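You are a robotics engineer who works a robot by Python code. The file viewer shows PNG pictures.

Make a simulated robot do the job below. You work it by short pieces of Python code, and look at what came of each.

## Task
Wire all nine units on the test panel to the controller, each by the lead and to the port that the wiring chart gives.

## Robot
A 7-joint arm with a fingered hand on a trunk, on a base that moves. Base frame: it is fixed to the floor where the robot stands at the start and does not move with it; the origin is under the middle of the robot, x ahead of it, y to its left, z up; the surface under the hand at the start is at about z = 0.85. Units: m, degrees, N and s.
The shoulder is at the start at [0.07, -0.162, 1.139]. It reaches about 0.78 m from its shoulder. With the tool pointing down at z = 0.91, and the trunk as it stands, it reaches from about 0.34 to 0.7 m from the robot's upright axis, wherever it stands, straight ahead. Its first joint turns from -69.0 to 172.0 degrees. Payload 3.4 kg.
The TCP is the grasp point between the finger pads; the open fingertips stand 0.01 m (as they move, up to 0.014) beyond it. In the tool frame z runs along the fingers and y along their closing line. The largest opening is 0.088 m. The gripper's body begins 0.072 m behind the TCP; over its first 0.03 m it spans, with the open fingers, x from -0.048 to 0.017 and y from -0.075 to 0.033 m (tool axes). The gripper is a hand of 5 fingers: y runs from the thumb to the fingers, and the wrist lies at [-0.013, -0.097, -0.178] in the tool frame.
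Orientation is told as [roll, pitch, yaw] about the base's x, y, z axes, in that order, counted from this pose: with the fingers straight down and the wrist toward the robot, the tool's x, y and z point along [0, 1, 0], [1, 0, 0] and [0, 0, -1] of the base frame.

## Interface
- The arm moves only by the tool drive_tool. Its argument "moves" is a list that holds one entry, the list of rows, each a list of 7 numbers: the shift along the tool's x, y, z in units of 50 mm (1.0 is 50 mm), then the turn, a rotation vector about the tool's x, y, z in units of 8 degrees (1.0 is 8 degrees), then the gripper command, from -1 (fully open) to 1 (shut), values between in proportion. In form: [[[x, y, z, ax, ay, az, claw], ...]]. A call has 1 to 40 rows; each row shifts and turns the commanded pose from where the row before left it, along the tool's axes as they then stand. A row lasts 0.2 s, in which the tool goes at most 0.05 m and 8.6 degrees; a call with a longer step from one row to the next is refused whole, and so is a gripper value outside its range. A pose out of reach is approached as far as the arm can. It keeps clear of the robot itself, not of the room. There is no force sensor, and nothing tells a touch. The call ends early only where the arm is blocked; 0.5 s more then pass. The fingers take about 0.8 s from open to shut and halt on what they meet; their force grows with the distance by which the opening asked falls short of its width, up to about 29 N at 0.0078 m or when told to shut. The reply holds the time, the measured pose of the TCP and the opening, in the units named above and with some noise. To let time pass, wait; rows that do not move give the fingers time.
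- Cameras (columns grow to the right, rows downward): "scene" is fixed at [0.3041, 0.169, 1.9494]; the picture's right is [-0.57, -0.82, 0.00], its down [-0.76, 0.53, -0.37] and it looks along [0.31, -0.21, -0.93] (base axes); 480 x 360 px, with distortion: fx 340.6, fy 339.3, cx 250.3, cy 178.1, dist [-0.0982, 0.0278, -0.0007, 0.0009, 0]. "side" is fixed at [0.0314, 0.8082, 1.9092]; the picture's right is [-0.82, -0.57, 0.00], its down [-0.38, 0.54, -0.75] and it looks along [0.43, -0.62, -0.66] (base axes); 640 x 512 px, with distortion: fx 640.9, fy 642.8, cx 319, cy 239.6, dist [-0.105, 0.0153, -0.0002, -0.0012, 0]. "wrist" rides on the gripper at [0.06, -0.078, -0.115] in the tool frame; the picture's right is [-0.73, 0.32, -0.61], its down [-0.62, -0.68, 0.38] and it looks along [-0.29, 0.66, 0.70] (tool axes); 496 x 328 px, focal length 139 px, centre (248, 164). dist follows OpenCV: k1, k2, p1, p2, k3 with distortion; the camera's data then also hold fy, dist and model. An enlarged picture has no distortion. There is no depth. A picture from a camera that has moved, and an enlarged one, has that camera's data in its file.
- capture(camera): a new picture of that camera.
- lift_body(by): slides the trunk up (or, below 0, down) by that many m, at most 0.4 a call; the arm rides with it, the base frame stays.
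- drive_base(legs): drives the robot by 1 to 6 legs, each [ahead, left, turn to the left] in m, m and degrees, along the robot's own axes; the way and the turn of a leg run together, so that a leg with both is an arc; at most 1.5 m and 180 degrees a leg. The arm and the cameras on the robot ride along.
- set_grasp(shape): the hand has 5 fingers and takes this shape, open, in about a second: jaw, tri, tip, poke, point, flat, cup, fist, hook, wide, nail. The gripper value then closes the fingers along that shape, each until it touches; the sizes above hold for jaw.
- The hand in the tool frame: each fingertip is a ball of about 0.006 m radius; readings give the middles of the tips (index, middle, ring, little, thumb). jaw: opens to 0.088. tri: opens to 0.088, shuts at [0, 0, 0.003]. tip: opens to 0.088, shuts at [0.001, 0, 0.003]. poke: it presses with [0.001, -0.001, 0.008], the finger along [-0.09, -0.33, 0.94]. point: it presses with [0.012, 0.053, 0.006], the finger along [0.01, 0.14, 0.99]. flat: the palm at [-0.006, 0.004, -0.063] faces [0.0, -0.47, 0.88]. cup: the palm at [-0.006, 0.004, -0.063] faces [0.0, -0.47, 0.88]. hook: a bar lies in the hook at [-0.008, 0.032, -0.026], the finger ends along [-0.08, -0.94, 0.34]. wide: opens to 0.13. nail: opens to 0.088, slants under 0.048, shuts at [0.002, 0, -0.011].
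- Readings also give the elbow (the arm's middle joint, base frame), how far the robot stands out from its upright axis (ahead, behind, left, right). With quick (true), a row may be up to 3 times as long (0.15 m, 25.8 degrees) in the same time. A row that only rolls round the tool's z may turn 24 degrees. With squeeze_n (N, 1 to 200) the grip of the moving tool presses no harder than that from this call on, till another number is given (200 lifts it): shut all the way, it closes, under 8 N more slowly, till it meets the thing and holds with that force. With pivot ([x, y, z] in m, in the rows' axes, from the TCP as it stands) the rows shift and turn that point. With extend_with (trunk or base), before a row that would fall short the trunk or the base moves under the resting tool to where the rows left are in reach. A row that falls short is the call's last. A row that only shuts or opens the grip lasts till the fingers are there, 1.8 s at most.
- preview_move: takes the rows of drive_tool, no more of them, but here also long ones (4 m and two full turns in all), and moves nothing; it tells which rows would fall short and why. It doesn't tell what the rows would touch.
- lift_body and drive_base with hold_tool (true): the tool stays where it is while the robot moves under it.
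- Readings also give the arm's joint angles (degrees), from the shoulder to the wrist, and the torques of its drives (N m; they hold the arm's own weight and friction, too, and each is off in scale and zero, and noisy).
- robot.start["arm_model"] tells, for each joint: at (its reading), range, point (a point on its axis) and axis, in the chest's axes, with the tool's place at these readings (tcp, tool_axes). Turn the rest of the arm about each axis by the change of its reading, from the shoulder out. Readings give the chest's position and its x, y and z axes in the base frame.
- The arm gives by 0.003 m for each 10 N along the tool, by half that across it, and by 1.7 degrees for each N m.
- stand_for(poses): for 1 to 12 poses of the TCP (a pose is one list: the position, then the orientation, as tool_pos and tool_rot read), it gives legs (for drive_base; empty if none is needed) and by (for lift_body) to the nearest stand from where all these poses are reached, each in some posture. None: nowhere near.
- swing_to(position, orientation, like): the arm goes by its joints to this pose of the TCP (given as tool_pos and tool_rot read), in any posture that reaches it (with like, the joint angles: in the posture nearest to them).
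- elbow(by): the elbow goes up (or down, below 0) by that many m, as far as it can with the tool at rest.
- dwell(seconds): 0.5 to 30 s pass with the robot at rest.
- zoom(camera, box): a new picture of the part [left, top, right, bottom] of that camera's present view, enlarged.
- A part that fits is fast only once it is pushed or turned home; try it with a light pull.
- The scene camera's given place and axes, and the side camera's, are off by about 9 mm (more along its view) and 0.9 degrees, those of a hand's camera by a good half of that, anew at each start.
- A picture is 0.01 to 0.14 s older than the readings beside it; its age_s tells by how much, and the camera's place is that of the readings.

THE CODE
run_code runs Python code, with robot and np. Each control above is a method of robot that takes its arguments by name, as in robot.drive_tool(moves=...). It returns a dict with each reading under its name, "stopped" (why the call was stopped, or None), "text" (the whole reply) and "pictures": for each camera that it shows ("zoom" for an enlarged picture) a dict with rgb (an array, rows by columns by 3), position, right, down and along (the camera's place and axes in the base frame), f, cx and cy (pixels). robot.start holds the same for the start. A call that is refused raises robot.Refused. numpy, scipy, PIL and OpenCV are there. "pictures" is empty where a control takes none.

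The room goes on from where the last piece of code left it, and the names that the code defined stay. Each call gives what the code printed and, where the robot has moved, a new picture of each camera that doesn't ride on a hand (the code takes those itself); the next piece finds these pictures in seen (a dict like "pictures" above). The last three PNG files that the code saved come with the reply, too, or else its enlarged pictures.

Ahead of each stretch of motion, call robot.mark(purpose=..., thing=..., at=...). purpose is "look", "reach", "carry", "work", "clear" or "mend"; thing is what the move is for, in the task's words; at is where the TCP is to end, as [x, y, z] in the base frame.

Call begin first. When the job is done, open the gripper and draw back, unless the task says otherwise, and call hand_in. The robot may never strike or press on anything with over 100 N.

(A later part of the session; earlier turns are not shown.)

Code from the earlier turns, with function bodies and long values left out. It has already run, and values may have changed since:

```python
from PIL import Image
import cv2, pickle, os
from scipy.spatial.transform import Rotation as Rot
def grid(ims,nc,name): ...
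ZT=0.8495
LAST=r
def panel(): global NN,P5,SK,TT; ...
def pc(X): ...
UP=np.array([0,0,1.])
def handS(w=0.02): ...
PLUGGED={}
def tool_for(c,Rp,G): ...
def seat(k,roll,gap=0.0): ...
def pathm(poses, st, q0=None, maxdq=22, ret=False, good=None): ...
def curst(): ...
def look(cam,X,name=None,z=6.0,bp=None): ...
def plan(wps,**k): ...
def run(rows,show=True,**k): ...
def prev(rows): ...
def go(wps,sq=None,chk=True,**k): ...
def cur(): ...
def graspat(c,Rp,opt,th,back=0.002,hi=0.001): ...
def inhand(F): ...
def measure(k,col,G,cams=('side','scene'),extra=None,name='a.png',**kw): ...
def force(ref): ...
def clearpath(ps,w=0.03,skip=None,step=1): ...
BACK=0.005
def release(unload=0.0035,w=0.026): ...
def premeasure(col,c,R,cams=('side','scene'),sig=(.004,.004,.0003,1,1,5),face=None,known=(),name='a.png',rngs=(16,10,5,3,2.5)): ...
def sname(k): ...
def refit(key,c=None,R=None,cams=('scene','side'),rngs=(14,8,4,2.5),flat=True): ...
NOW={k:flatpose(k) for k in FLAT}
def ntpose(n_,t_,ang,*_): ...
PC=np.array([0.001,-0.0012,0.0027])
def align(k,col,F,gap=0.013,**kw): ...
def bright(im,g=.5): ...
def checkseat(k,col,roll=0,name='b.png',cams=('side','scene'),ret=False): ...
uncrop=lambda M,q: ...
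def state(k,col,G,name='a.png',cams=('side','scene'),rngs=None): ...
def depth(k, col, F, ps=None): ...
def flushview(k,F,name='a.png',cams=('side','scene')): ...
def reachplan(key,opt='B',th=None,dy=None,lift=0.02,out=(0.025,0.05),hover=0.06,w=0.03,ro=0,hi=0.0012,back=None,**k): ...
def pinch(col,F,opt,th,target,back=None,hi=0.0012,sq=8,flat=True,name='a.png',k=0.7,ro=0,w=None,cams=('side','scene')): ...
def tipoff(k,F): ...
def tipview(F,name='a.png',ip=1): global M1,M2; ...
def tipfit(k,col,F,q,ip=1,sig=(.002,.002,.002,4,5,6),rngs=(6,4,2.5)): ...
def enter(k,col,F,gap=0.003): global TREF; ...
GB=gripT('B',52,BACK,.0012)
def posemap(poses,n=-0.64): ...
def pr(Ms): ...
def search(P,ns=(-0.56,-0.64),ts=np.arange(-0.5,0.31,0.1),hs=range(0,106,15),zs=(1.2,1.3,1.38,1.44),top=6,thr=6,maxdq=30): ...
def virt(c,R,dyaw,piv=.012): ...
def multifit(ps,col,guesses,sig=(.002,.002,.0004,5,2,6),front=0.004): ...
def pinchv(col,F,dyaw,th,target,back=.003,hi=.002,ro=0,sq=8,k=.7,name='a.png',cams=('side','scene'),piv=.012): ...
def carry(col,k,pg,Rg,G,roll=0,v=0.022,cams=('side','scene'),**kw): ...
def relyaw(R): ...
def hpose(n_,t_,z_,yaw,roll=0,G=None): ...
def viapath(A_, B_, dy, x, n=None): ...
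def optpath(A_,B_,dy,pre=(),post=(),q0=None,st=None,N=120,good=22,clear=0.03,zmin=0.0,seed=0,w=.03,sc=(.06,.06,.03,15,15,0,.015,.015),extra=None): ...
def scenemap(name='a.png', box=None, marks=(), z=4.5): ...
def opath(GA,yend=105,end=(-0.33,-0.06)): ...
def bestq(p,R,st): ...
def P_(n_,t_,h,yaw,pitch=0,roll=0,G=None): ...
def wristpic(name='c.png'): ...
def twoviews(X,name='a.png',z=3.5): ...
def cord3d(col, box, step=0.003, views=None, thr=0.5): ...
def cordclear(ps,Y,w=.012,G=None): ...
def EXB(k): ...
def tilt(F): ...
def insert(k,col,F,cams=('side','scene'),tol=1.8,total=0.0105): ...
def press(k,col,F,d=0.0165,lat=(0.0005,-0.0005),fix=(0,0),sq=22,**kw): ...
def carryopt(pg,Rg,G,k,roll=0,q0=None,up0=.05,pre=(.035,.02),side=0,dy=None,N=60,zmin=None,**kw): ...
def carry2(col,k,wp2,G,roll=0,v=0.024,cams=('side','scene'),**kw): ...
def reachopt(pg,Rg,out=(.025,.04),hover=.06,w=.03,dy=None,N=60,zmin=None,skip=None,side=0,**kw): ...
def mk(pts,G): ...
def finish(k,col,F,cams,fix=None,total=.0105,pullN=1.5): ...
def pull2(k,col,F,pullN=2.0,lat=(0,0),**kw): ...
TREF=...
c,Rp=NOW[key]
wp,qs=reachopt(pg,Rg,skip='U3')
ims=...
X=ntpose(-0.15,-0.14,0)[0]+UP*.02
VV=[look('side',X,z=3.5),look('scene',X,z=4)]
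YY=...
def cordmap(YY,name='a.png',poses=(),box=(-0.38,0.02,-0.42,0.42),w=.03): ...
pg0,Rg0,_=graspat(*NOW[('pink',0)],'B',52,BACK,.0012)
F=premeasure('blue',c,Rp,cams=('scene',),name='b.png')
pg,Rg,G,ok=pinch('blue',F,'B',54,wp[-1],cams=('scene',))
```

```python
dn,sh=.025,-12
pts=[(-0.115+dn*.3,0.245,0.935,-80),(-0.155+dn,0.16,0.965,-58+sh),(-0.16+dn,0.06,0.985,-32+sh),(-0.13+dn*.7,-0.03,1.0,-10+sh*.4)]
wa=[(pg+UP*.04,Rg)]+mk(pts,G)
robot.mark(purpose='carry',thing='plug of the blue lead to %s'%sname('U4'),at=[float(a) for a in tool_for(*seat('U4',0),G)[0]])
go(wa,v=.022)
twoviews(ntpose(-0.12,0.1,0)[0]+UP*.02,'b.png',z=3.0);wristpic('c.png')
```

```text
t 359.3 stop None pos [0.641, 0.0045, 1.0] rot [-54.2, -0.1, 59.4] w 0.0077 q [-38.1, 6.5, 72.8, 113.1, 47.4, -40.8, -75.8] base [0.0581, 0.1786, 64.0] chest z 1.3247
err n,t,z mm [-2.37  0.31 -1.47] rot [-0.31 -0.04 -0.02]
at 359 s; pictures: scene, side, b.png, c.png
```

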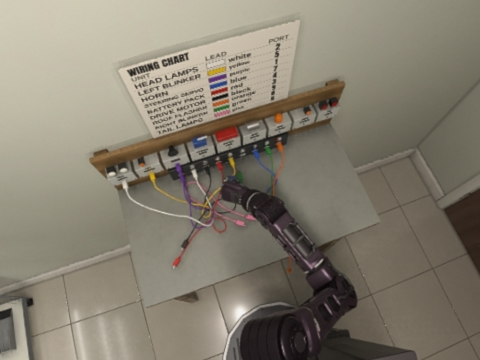

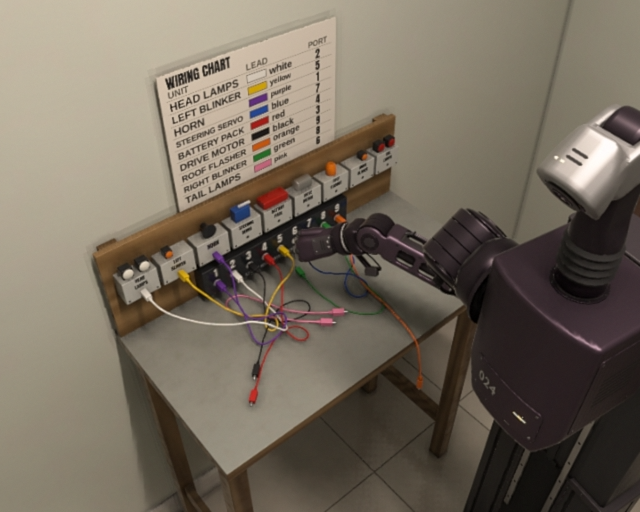

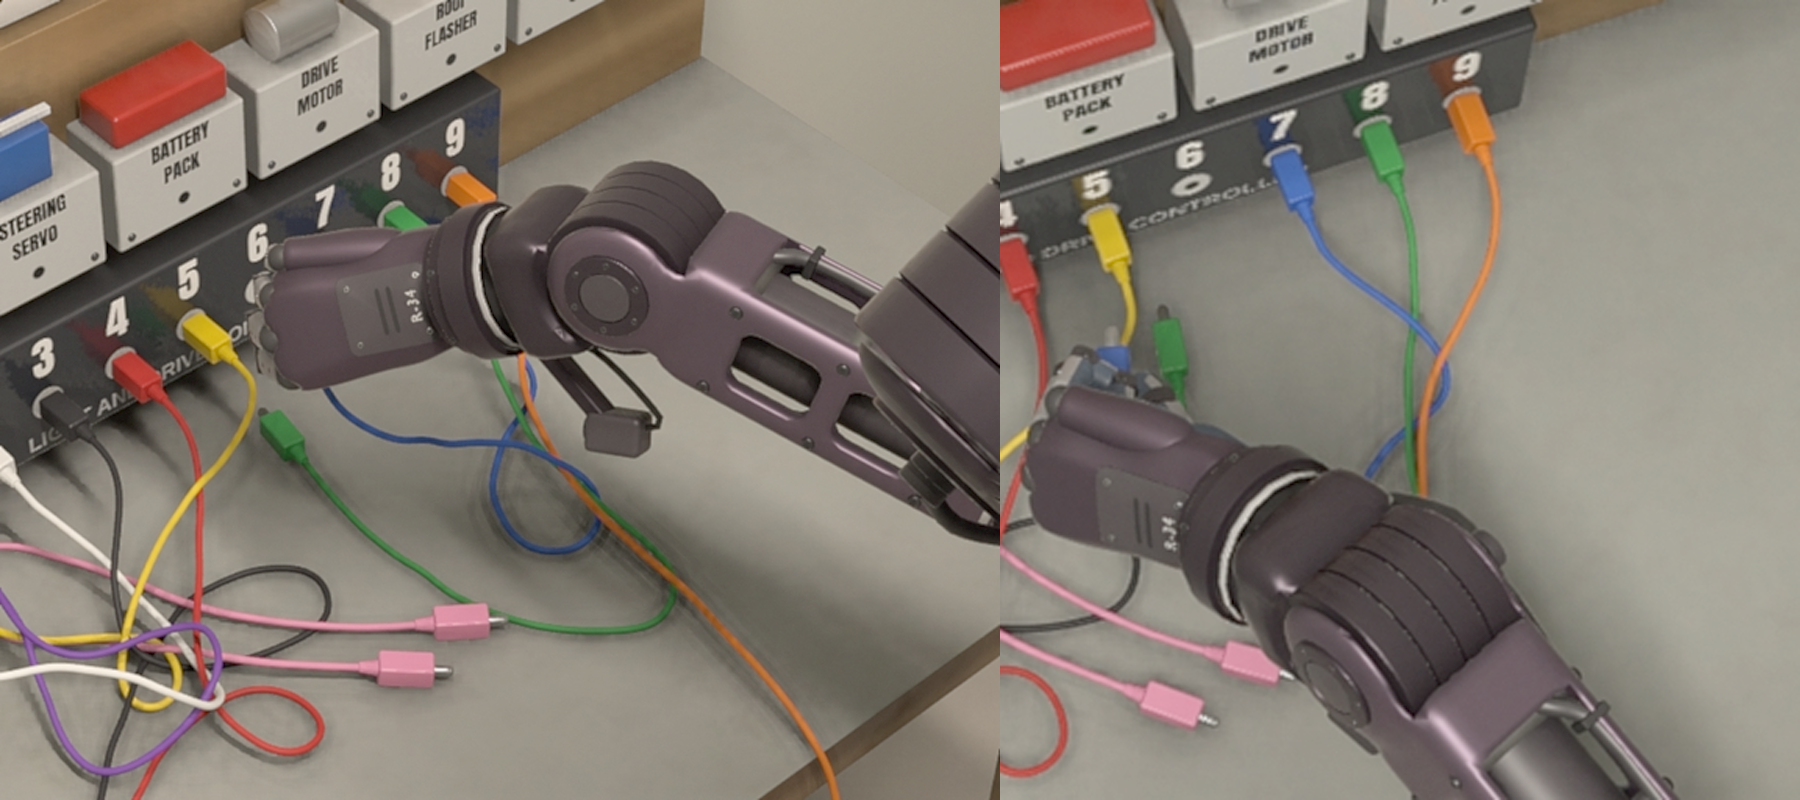

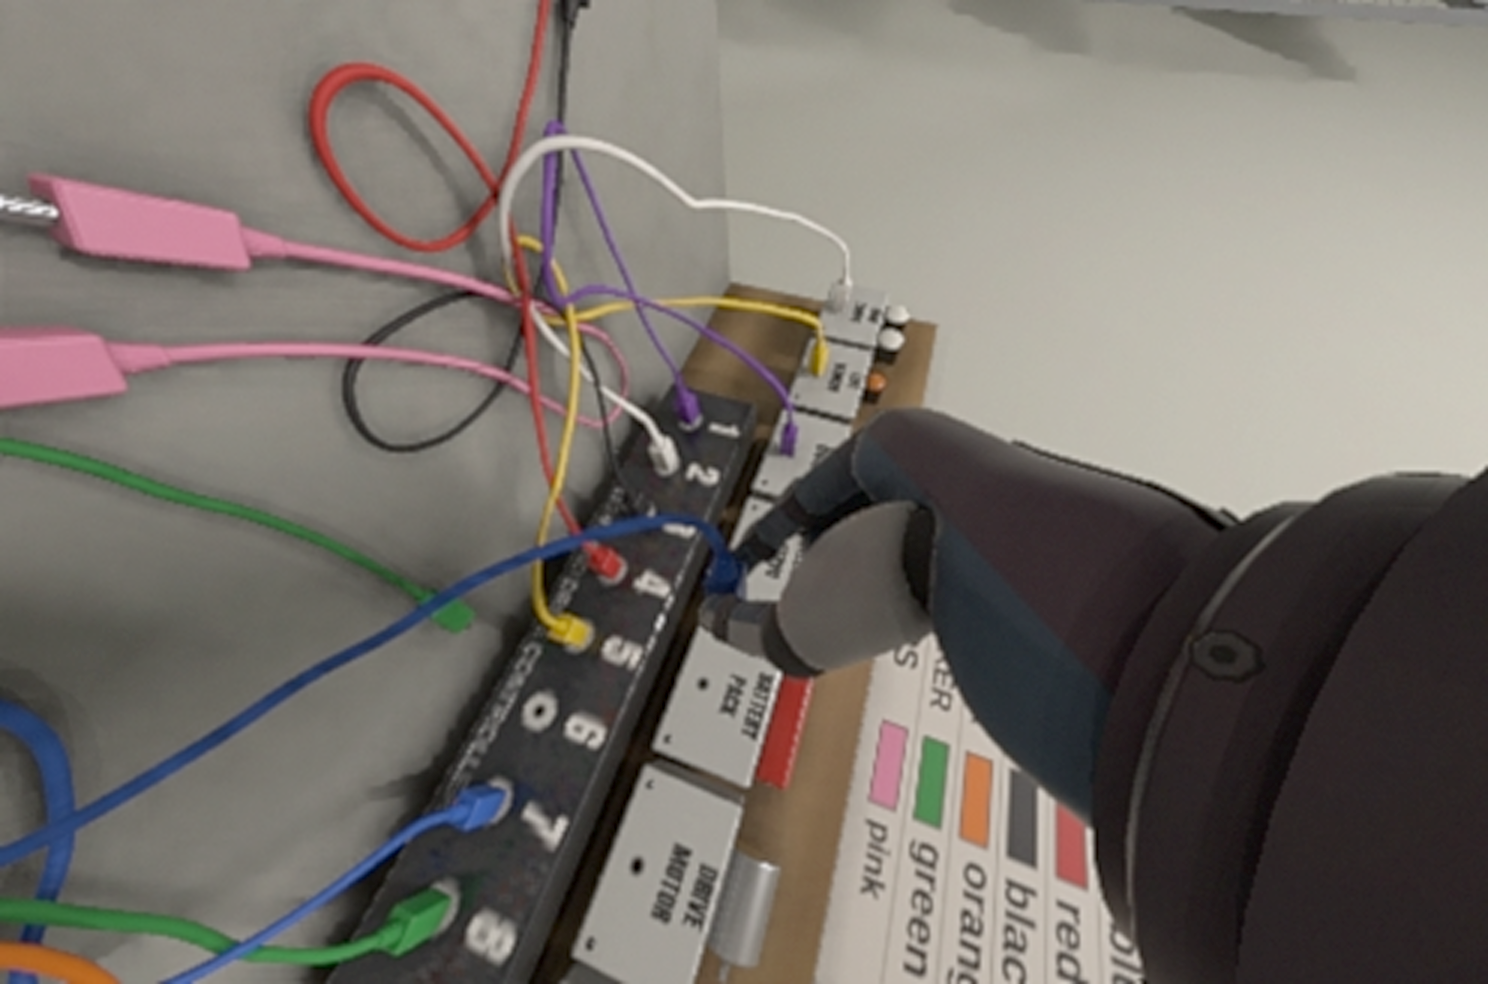

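```python
wb=mk([(-0.075,-0.078,0.998,-2),(-0.05,-0.0858,0.989,0)],G)+[tool_for(*seat('U4',0,.019),G)]
if go(wb,v=.016):
    F=measure('U4','blue',G,extra=EXB('U4'))
    twoviews(ntpose(-0.12,0.08,0)[0]+UP*.02,'b.png',z=3.0)
```

```text
t 361.5 stop None pos [0.7347, 0.0353, 0.9902] rot [-54.1, -0.7, 74.2] w 0.0077 q [-39.4, 27.1, 65.3, 88.9, 75.4, -34.5, -99.0] base [0.0581, 0.1786, 64.0] chest z 1.3247
err n,t,z mm [ 0.03 -0.1   1.08] rot [ 0.34 -0.17 -0.06]
cam shift [ 0.16 -0.56  0.04] sd [0.16 0.21 0.06] face [(305, 0.17), (495, 0.37), (255, 0.17), (262, 0.16)]
plug [('wrist', 55, 0.28), ('side', 13, 0.09), ('scene', 22, 0.2), ('wrist', 0, None), ('wrist', 30, 0.33), ('wrist', 46, 0.4)] sd [0.21 0.09 0.13 0.67 0.62 0.48]
tip rel. socket n,t,z mm [-10.12   1.79   4.39] roll,pitch,yaw [-3.3 -6.1 -0.6]
in hand moved mm [-0.82 -0.88 -0.02] turned [-3.7 -6.  -0.5] tips [0.0015, 0.0075, 0.0046] [0.0008, -0.013, 0.002]
at 362 s; pictures: scene, side, a.png, b.png
```

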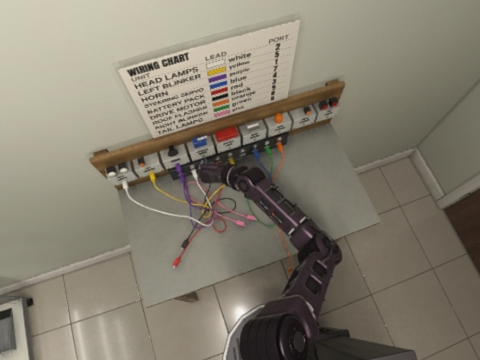

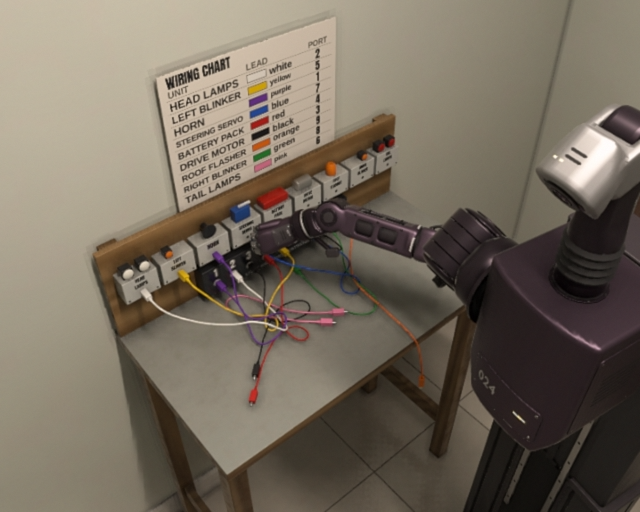

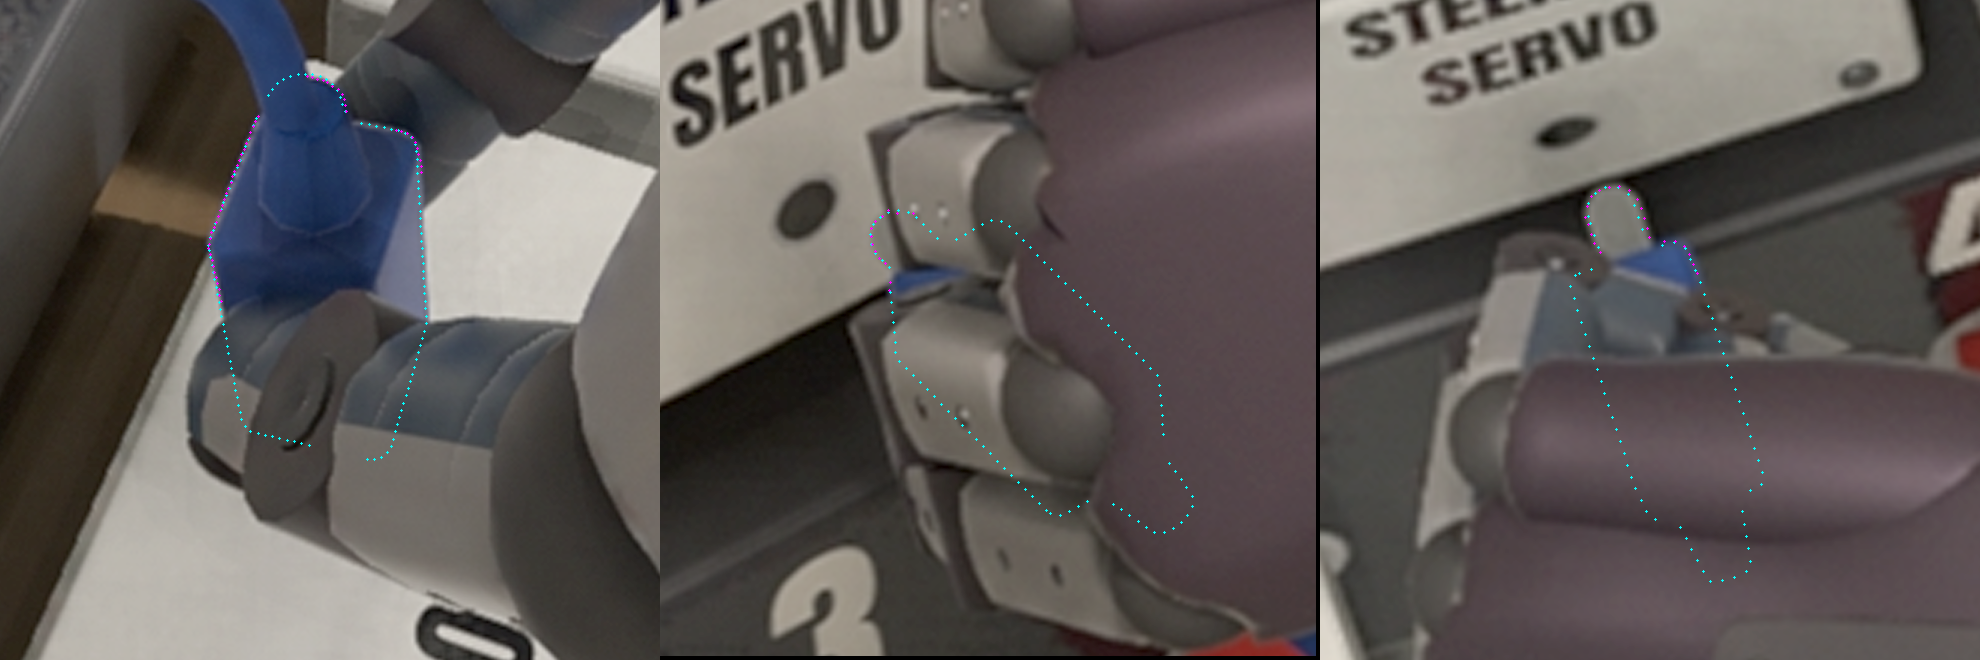

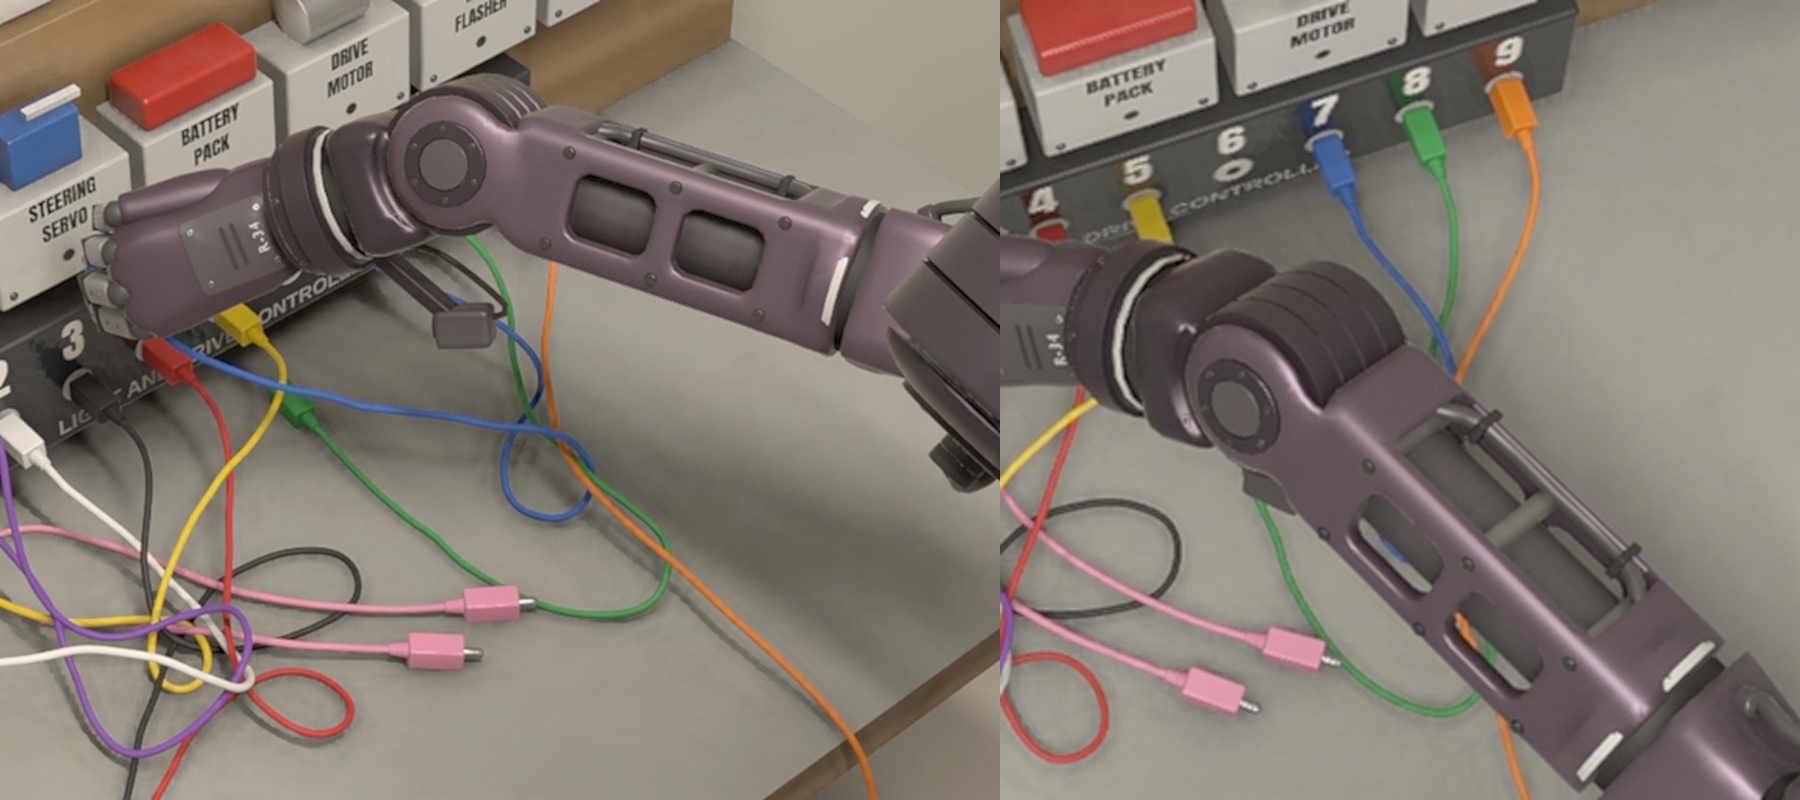

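```python
F=align('U4','blue',F,gap=0.0135,cams=('scene',),extra=EXB('U4'));G=inhand(F);print('vs usual',((G[0]-GB[0])@GB[1]*1e3).round(1),Rot.from_matrix(GB[1].T@G[1]).as_euler('xyz',degrees=True).round(1))
```

```text
t 362.8 stop None pos [0.7401, 0.0353, 0.9894] rot [-47.6, -0.5, 74.8] w 0.0077 q [-40.6, 31.5, 65.6, 85.2, 77.7, -39.7, -95.2] base [0.0581, 0.1786, 64.0] chest z 1.3247
cam shift [ 0.9  -0.32  1.01] sd [0.15 0.22 0.06] face [(291, 0.25), (418, 0.43), (323, 0.16), (329, 0.21)]
plug [('wrist', 73, 0.19), ('scene', 7, 0.38), ('wrist', 0, None), ('wrist', 40, 0.25), ('wrist', 38, 0.26)] sd [0.68 0.26 0.22 0.73 0.51 0.63]
tip rel. socket n,t,z mm [-5.88  1.54  0.89] roll,pitch,yaw [-3.3 -0.3 -0.1]
in hand moved mm [-1.71 -1.16  0.55] turned [ 0.2 -0.7 -0.2] tips [0.0015, 0.0075, 0.0046] [0.0008, -0.013, 0.002]
vs usual [-1.9 -2.3  1.4] [-3.8 -4.7  0.1]
at 363 s; pictures: scene, side, a.png
```

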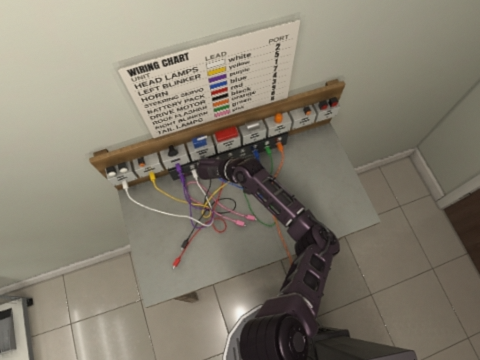

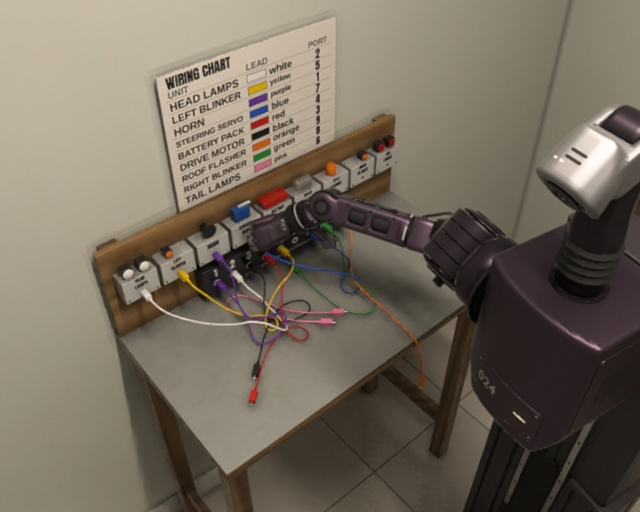

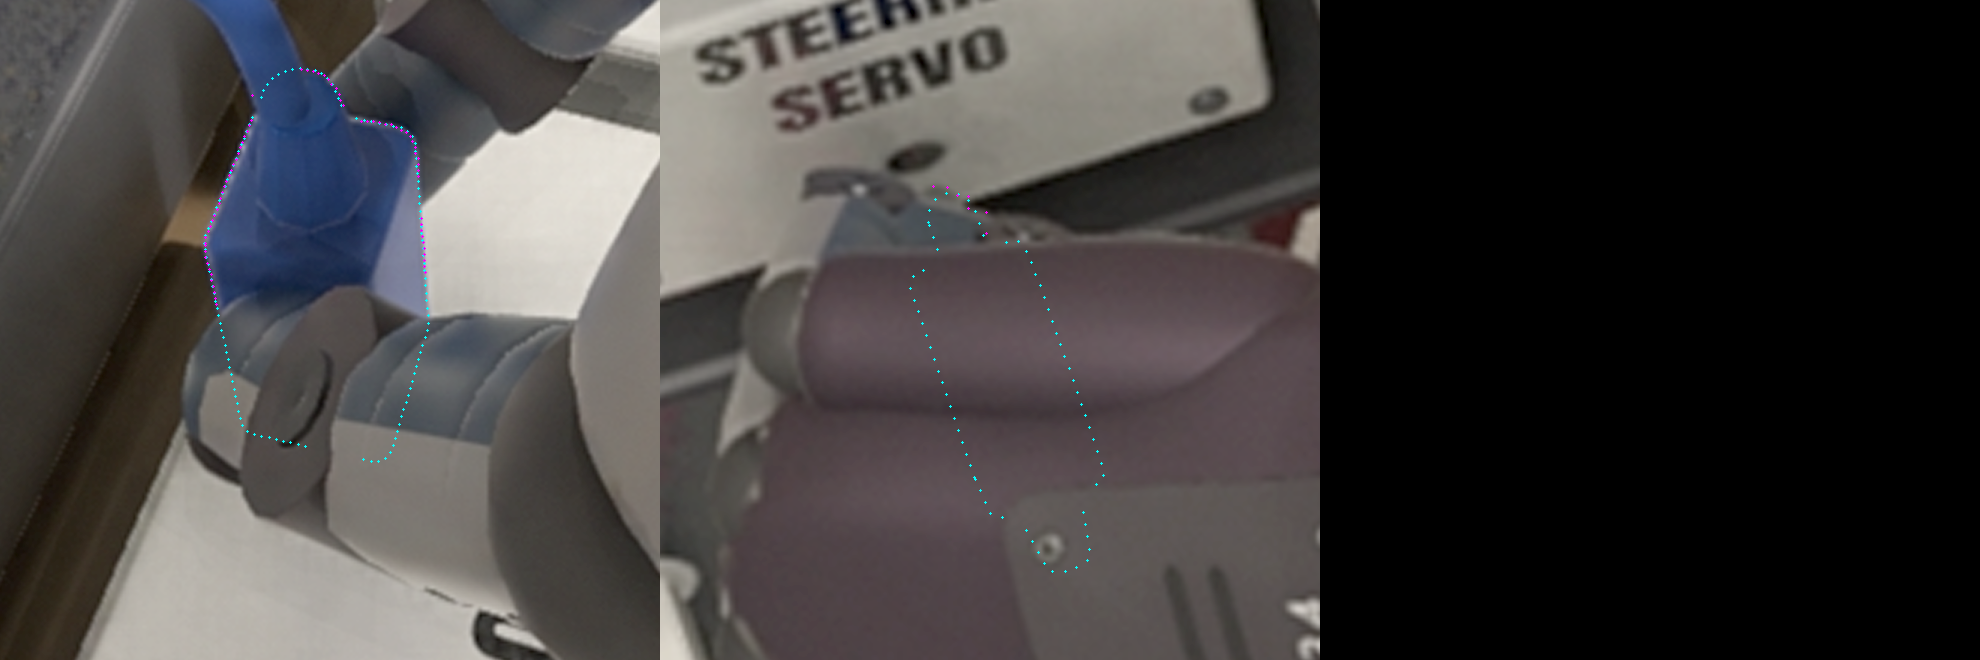

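```python
Gp=(G[0]-G[1]@np.array([-1.71,-1.16,.55])*1e-3,G[1])
F=measure('U4','blue',Gp,cams=('side',),extra=EXB('U4'),sig=(.0002,.0002,.0003,2,2,2),rngs=(6,4,3,2.5))
```

```text
cam shift [ 0.91 -0.33  1.02] sd [0.15 0.21 0.06] face [(271, 0.23), (417, 0.43), (321, 0.18), (331, 0.23)]
plug [('wrist', 59, 0.21), ('side', 13, 0.32), ('wrist', 0, None), ('wrist', 38, 0.22), ('wrist', 42, 0.31)] sd [0.18 0.11 0.11 0.67 0.45 0.45]
tip rel. socket n,t,z mm [-4.22  0.42 -0.09] roll,pitch,yaw [-3.1  0.3 -0.1]
in hand moved mm [-0.06 -0.   -0.11] turned [0.1 0.7 0. ] tips [0.0015, 0.0075, 0.0046] [0.0008, -0.013, 0.002]
at 363 s; pictures: a.png
```

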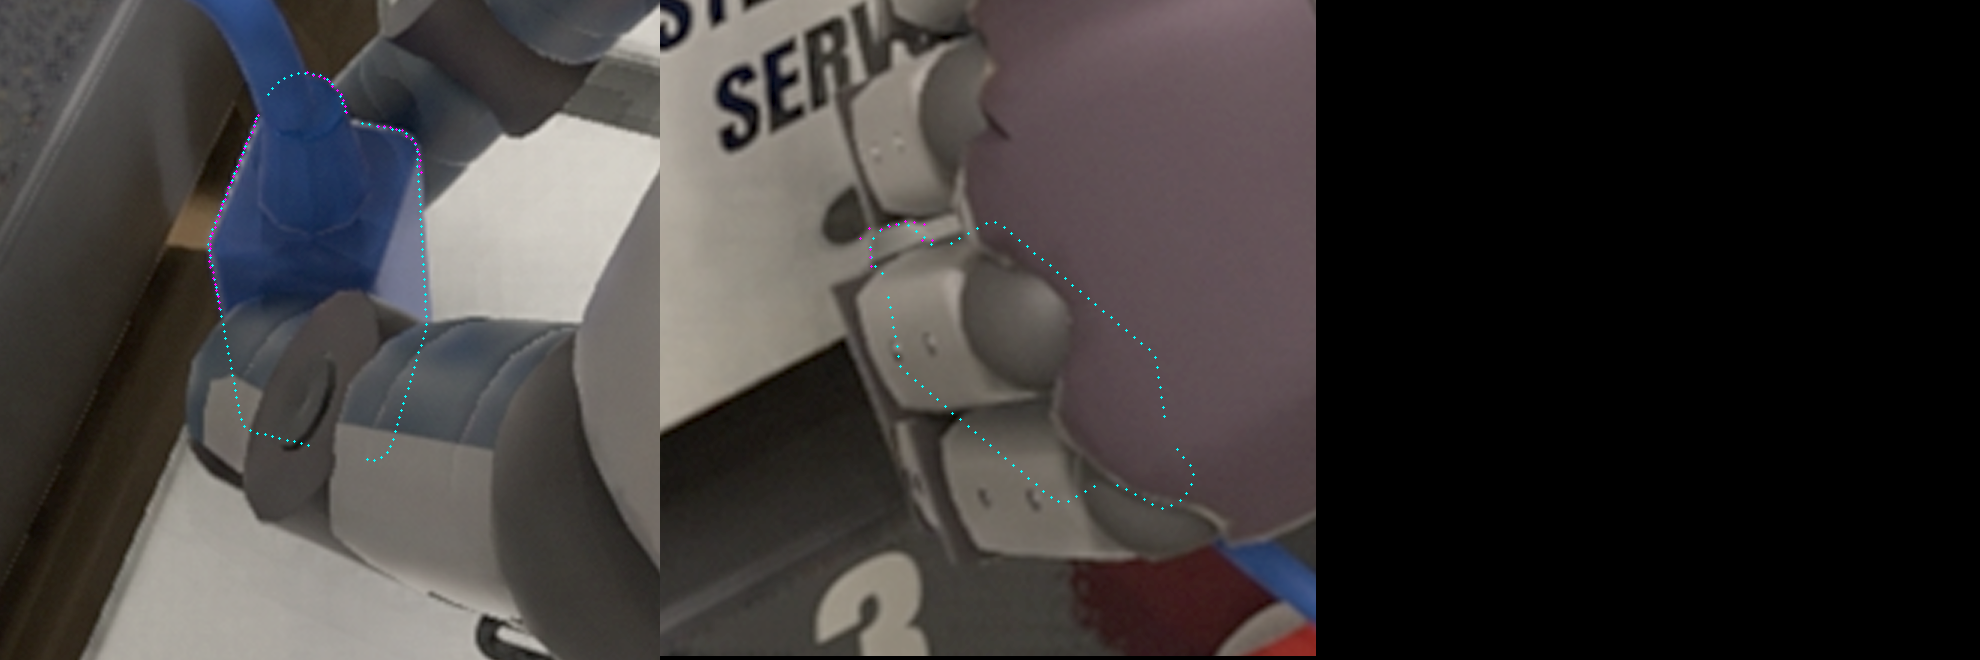

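```python
G,ro=enter('U4','blue',F);F=state('U4','blue',G,cams=());print(tilt(F)*1e3)
```

```text
t 364.1 stop None pos [0.7509, 0.0327, 0.988] rot [-48.0, -0.5, 74.8] w 0.0076 q [-39.5, 33.1, 65.3, 82.0, 79.1, -39.7, -97.6] base [0.0581, 0.1786, 64.0] chest z 1.3246
force [ 6.4 -0.5 -1.5] tips [0.0015, 0.0075, 0.0046] [0.0022, -0.0134, 0.0027]
front by hand n,t,z [-4.78 -0.48 -0.55]
front by sight [-6.88  0.69  0.44] rpy [-1.6 -3.1 -1.5] [72, 0, 32, 60]
[ 0.0402 -0.9395]
at 364 s; pictures: scene, side, a.png
```

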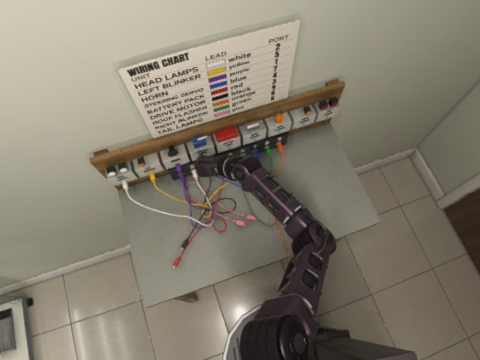

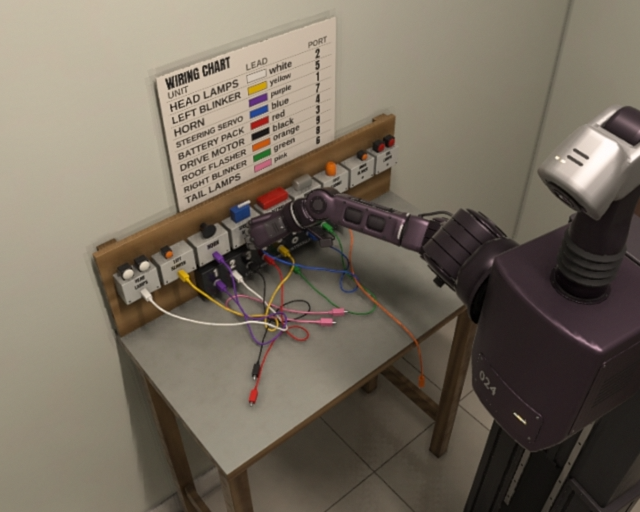

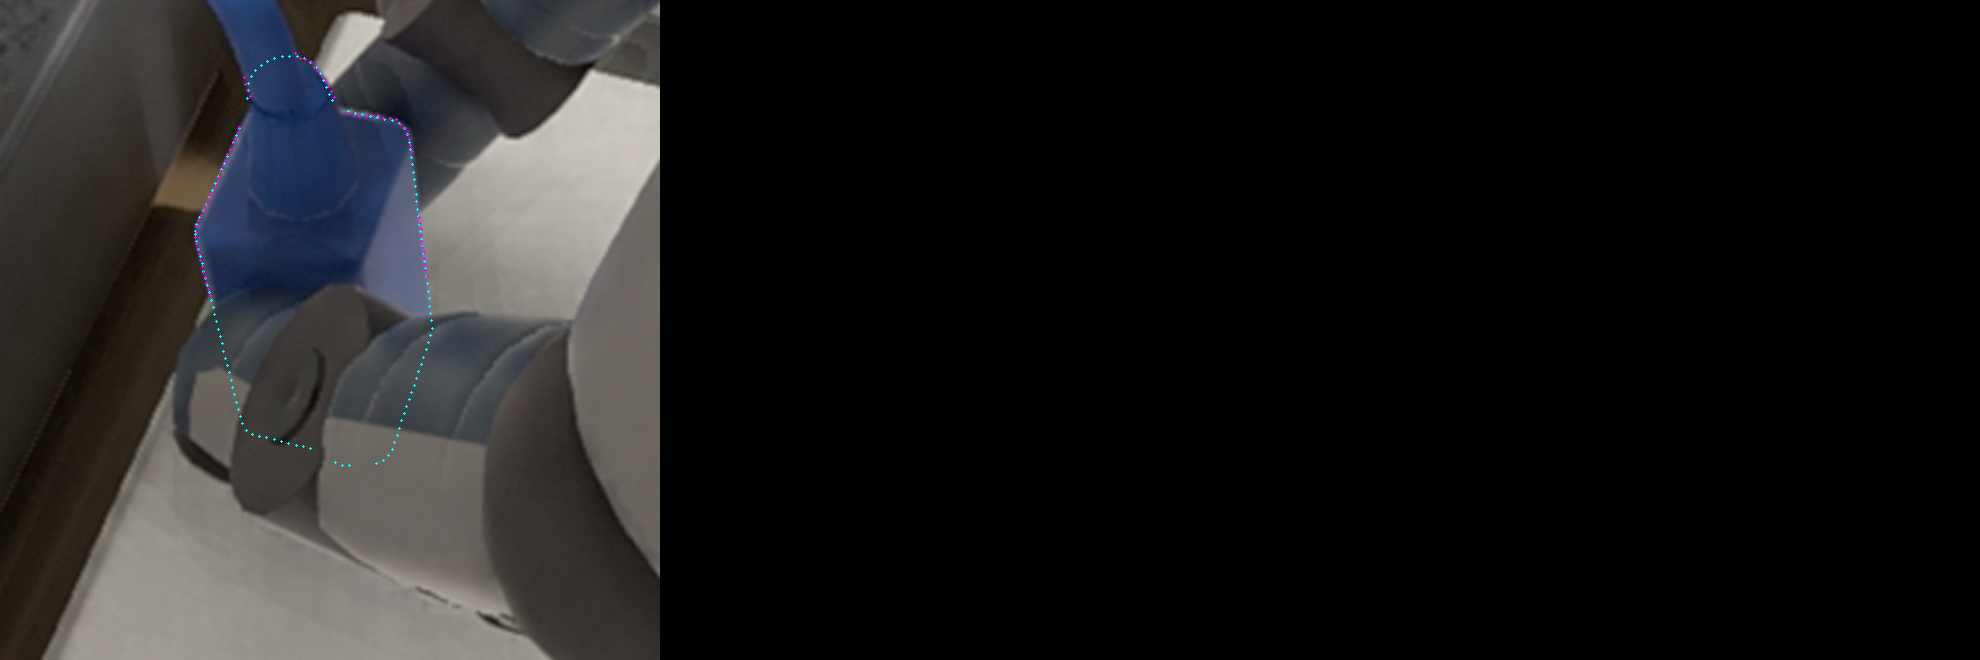

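```python
def lay(k,col,F,deg=5,fix=(0,0),cams=()):
    p,R=cur();v=R.T@(TT*fix[0]+UP*fix[1])/.05
    run([[*(v/2).tolist(),0,-deg/16,0,1.0]]*2,pivot=[float(a) for a in PC]);print('force',force(TREF))
    p2,R2=cur();F=state(k,col,(R2.T@(F['c']-p2),R2.T@F['R']),cams=cams,name='b.png');G=inhand(F)
    print('vs usual',((G[0]-GB[0])@GB[1]*1e3).round(1),Rot.from_matrix(GB[1].T@G[1]).as_euler('xyz',degrees=True).round(1));return F
F=lay('U4','blue',F,5,(0.0002,.0011))
if F['d'][0]>-8.2 and np.linalg.norm(F['d'][1:])<1.8 and np.abs(F['rpy'][1:]).max()<6:
    F,ok=finish('U4','blue',F,(),total=.009);print(ok)
```

```text
t 365.2 stop None pos [0.7481, 0.0328, 0.9891] rot [-52.9, -0.5, 74.9] w 0.0076 q [-38.4, 30.6, 65.4, 83.5, 79.2, -36.2, -102.6] base [0.0581, 0.1786, 64.0] chest z 1.3246
force [3.6 0.6 1.1]
front by hand n,t,z [-6.15  1.7   1.73]
front by sight [-5.77  1.22  1.09] rpy [-2.2 -0.6 -1.1] [62, 0, 25, 48]
vs usual [-1.4 -1.7  0.8] [-2.7  0.2 -1.2]
fix [-0.579  -0.6494]
t 366.2 stop None pos [0.7542, 0.0326, 0.9886] rot [-52.7, -0.6, 75.3] w 0.0043 q [-37.8, 31.5, 65.4, 81.6, 80.3, -36.4, -104.0] base [0.0581, 0.1786, 64.0] chest z 1.3246
force [7.9 1.9 0.2] tips [0.001, 0.0079, 0.0038] [0.0017, -0.012, 0.0026]
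front by hand n,t,z [-0.88  0.61  0.49]
front by sight [-1.11  0.18  0.39] rpy [ 0.1 -0.2 -1. ] [65, 0, 18, 48]
pinch in plug frame [-3.4  1.2  0.4]
fix [ 0.1295 -0.1408]
t 367.0 stop None pos [0.7561, 0.0307, 0.9892] rot [-52.7, -0.5, 75.3] w 0.0043 q [-37.3, 32.2, 65.3, 80.2, 81.0, -36.6, -105.0] base [0.0581, 0.1786, 64.0] chest z 1.325
force [16.   0.4 -1. ] tips [0.001, 0.0079, 0.0038] [0.0017, -0.012, 0.0026]
front by hand n,t,z [0.73 0.13 0.66]
front by sight [-0.15  0.21  0.62] rpy [ 0.7 -0.6 -0.6] [78, 0, 18, 51]
pinch in plug frame [-2.5  1.4  0.5]
True
at 367 s; pictures: scene, side, b.png, c.png, a.png
```

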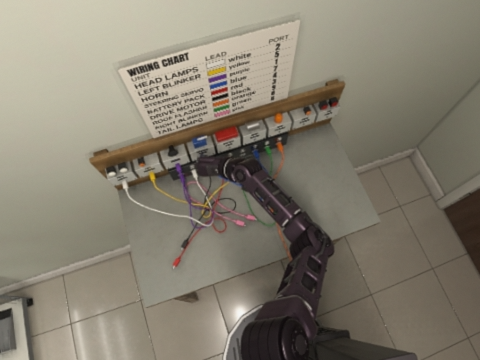

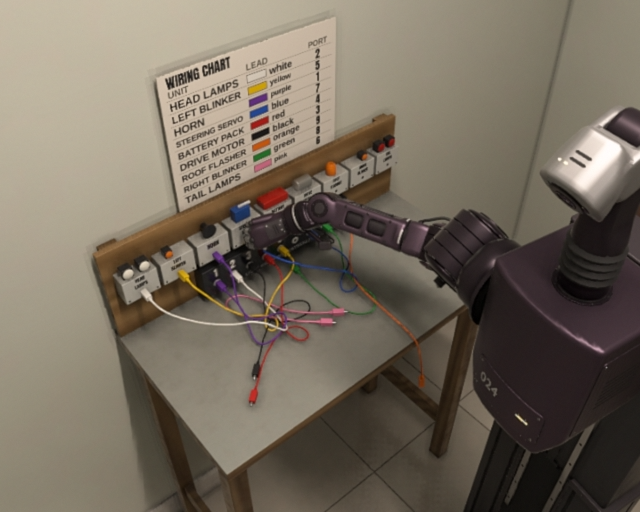

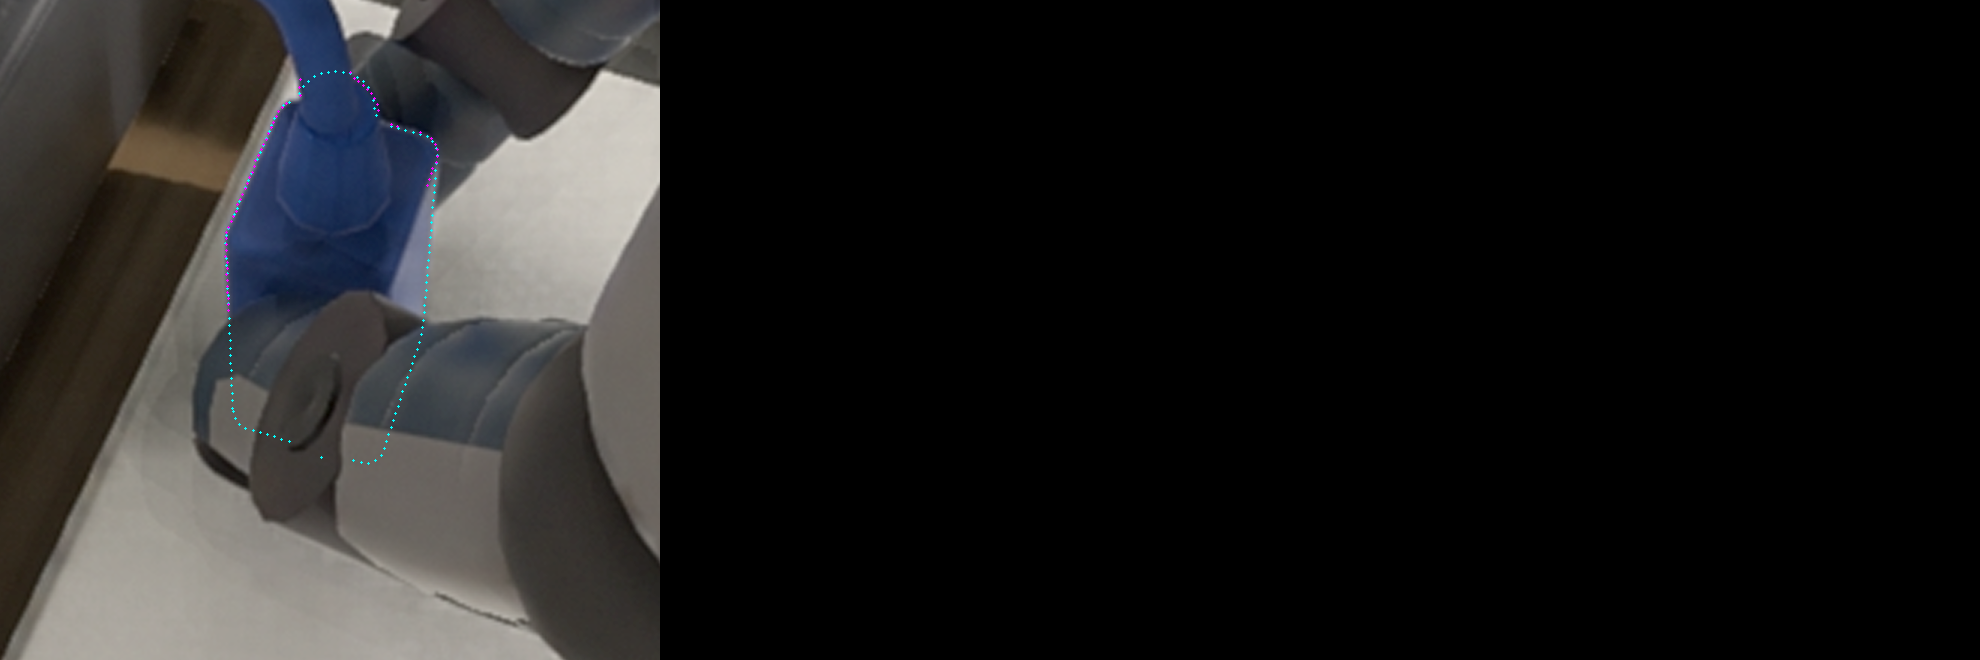

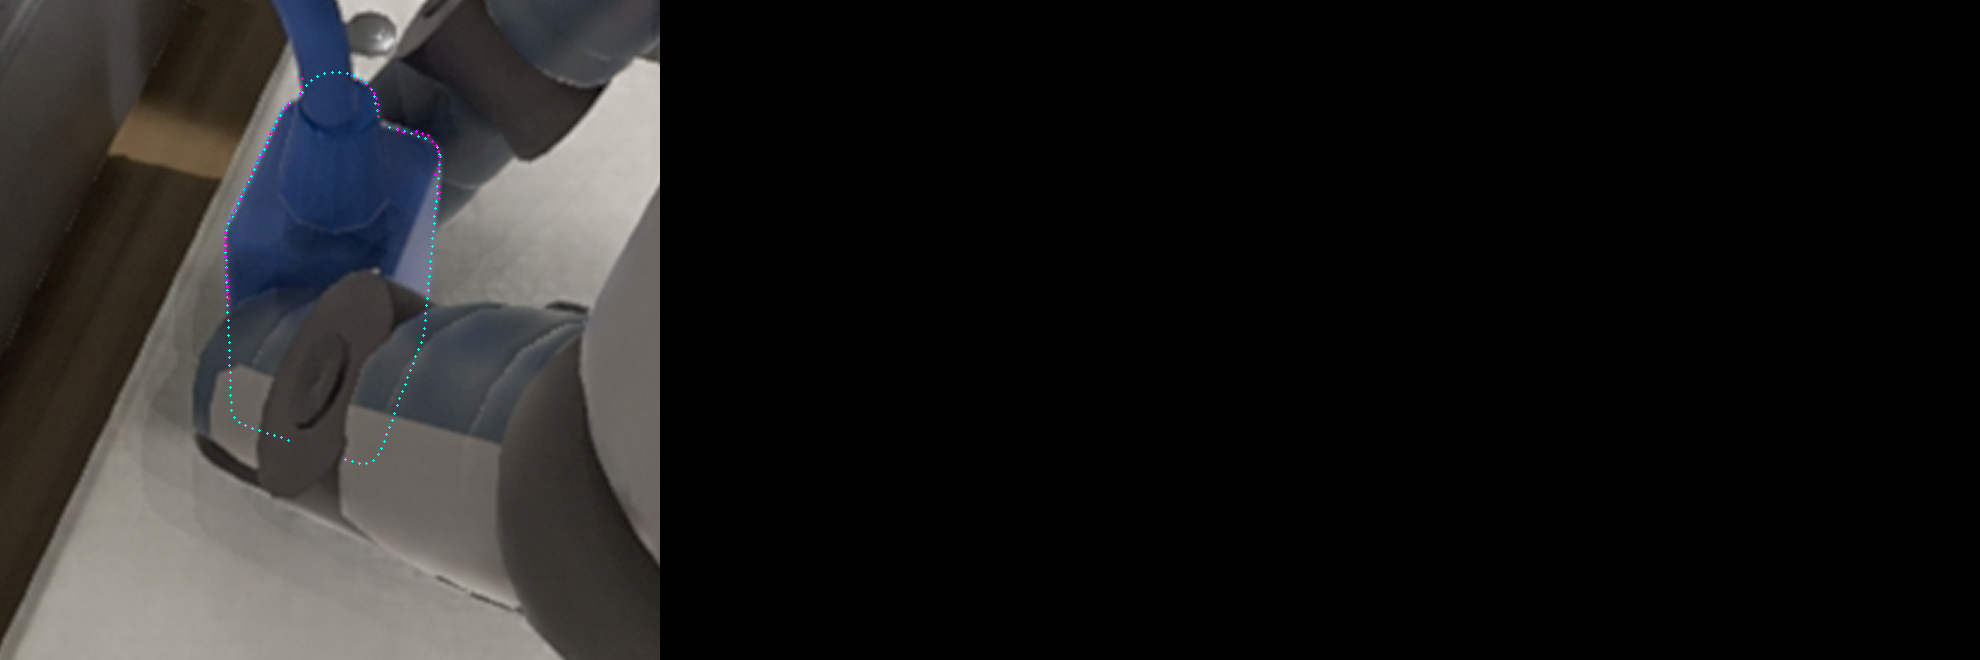

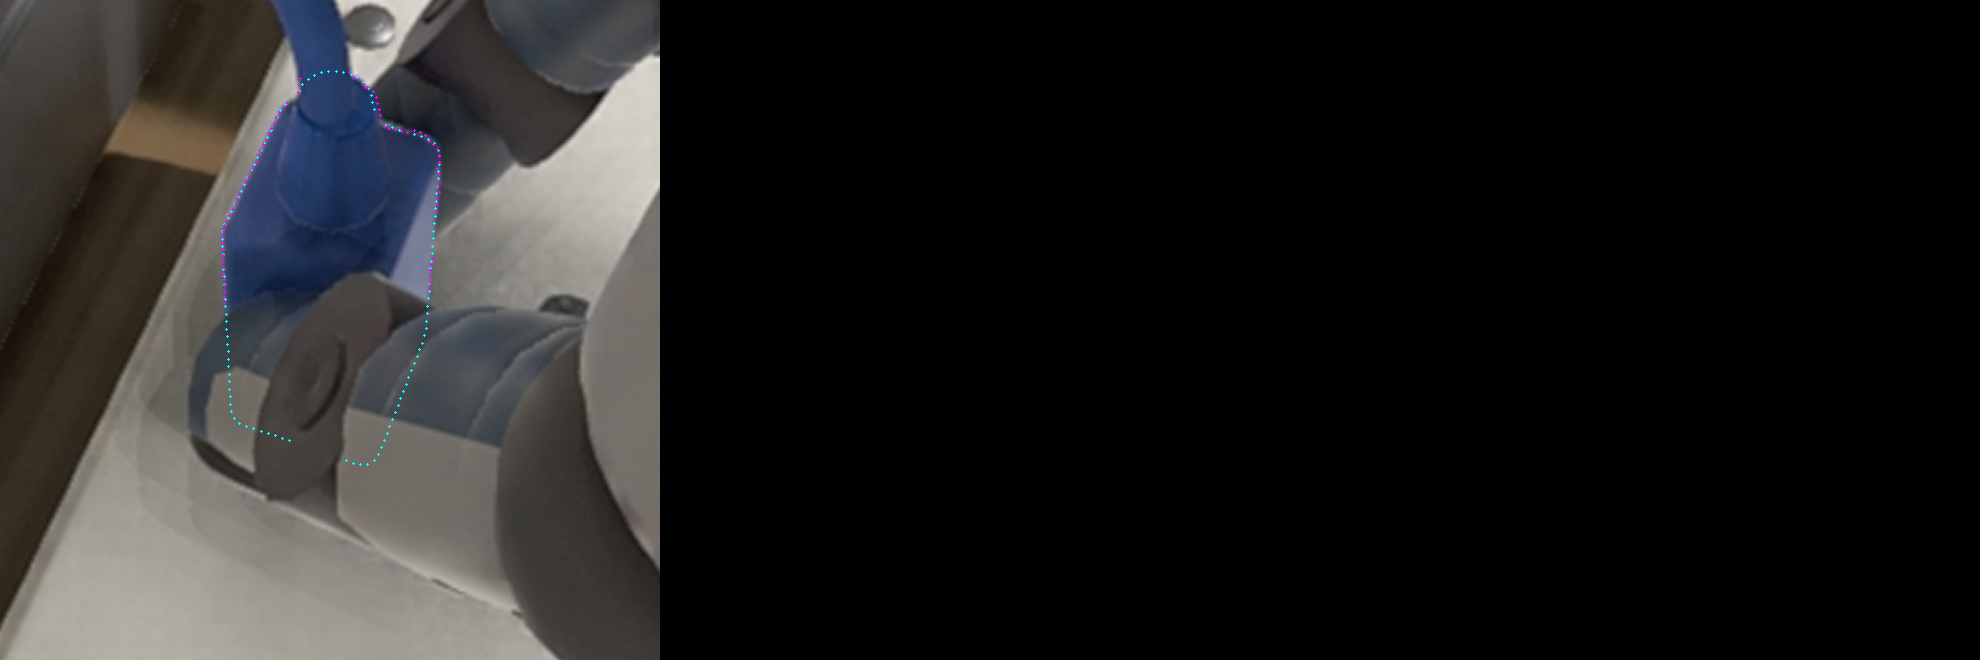

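```python
F=pull2('U4','blue',F,pullN=1.5,lat=(-.001,0),cams=(),rngs=(6,4,2.5));depth('U4','blue',F)
PLUGGED['U4']='blue'
X=ntpose(-0.14,0.06,0)[0]+UP*.01
p1=look('side',X,z=4.5);Image.fromarray(bright(cv2.resize(p1['rgb'],None,fx=2.2,fy=2.2,interpolation=cv2.INTER_CUBIC),.65)).save('b.png')
wristpic('c.png')
```

```text
t 368.0 stop None pos [0.7538, 0.0334, 0.9884] rot [-53.0, -0.5, 74.9] w 0.0041 q [-37.8, 31.0, 65.2, 82.6, 79.4, -35.9, -103.2] base [0.0583, 0.1785, 64.0] chest z 1.3247
pull force [-1.5 -0.7 -0.2]
front by hand n,t,z [0.51 1.45 1.39]
front by sight [-0.22  0.97  0.47] rpy [-3.6 -0.6 -2.6] [59, 0, 24, 47]
on-axis fit: front [ 0.13 -0.03  0.09] rpy [-3.1  0.1 -1. ]
at 368 s; pictures: scene, side, a.png, b.png, c.png
```

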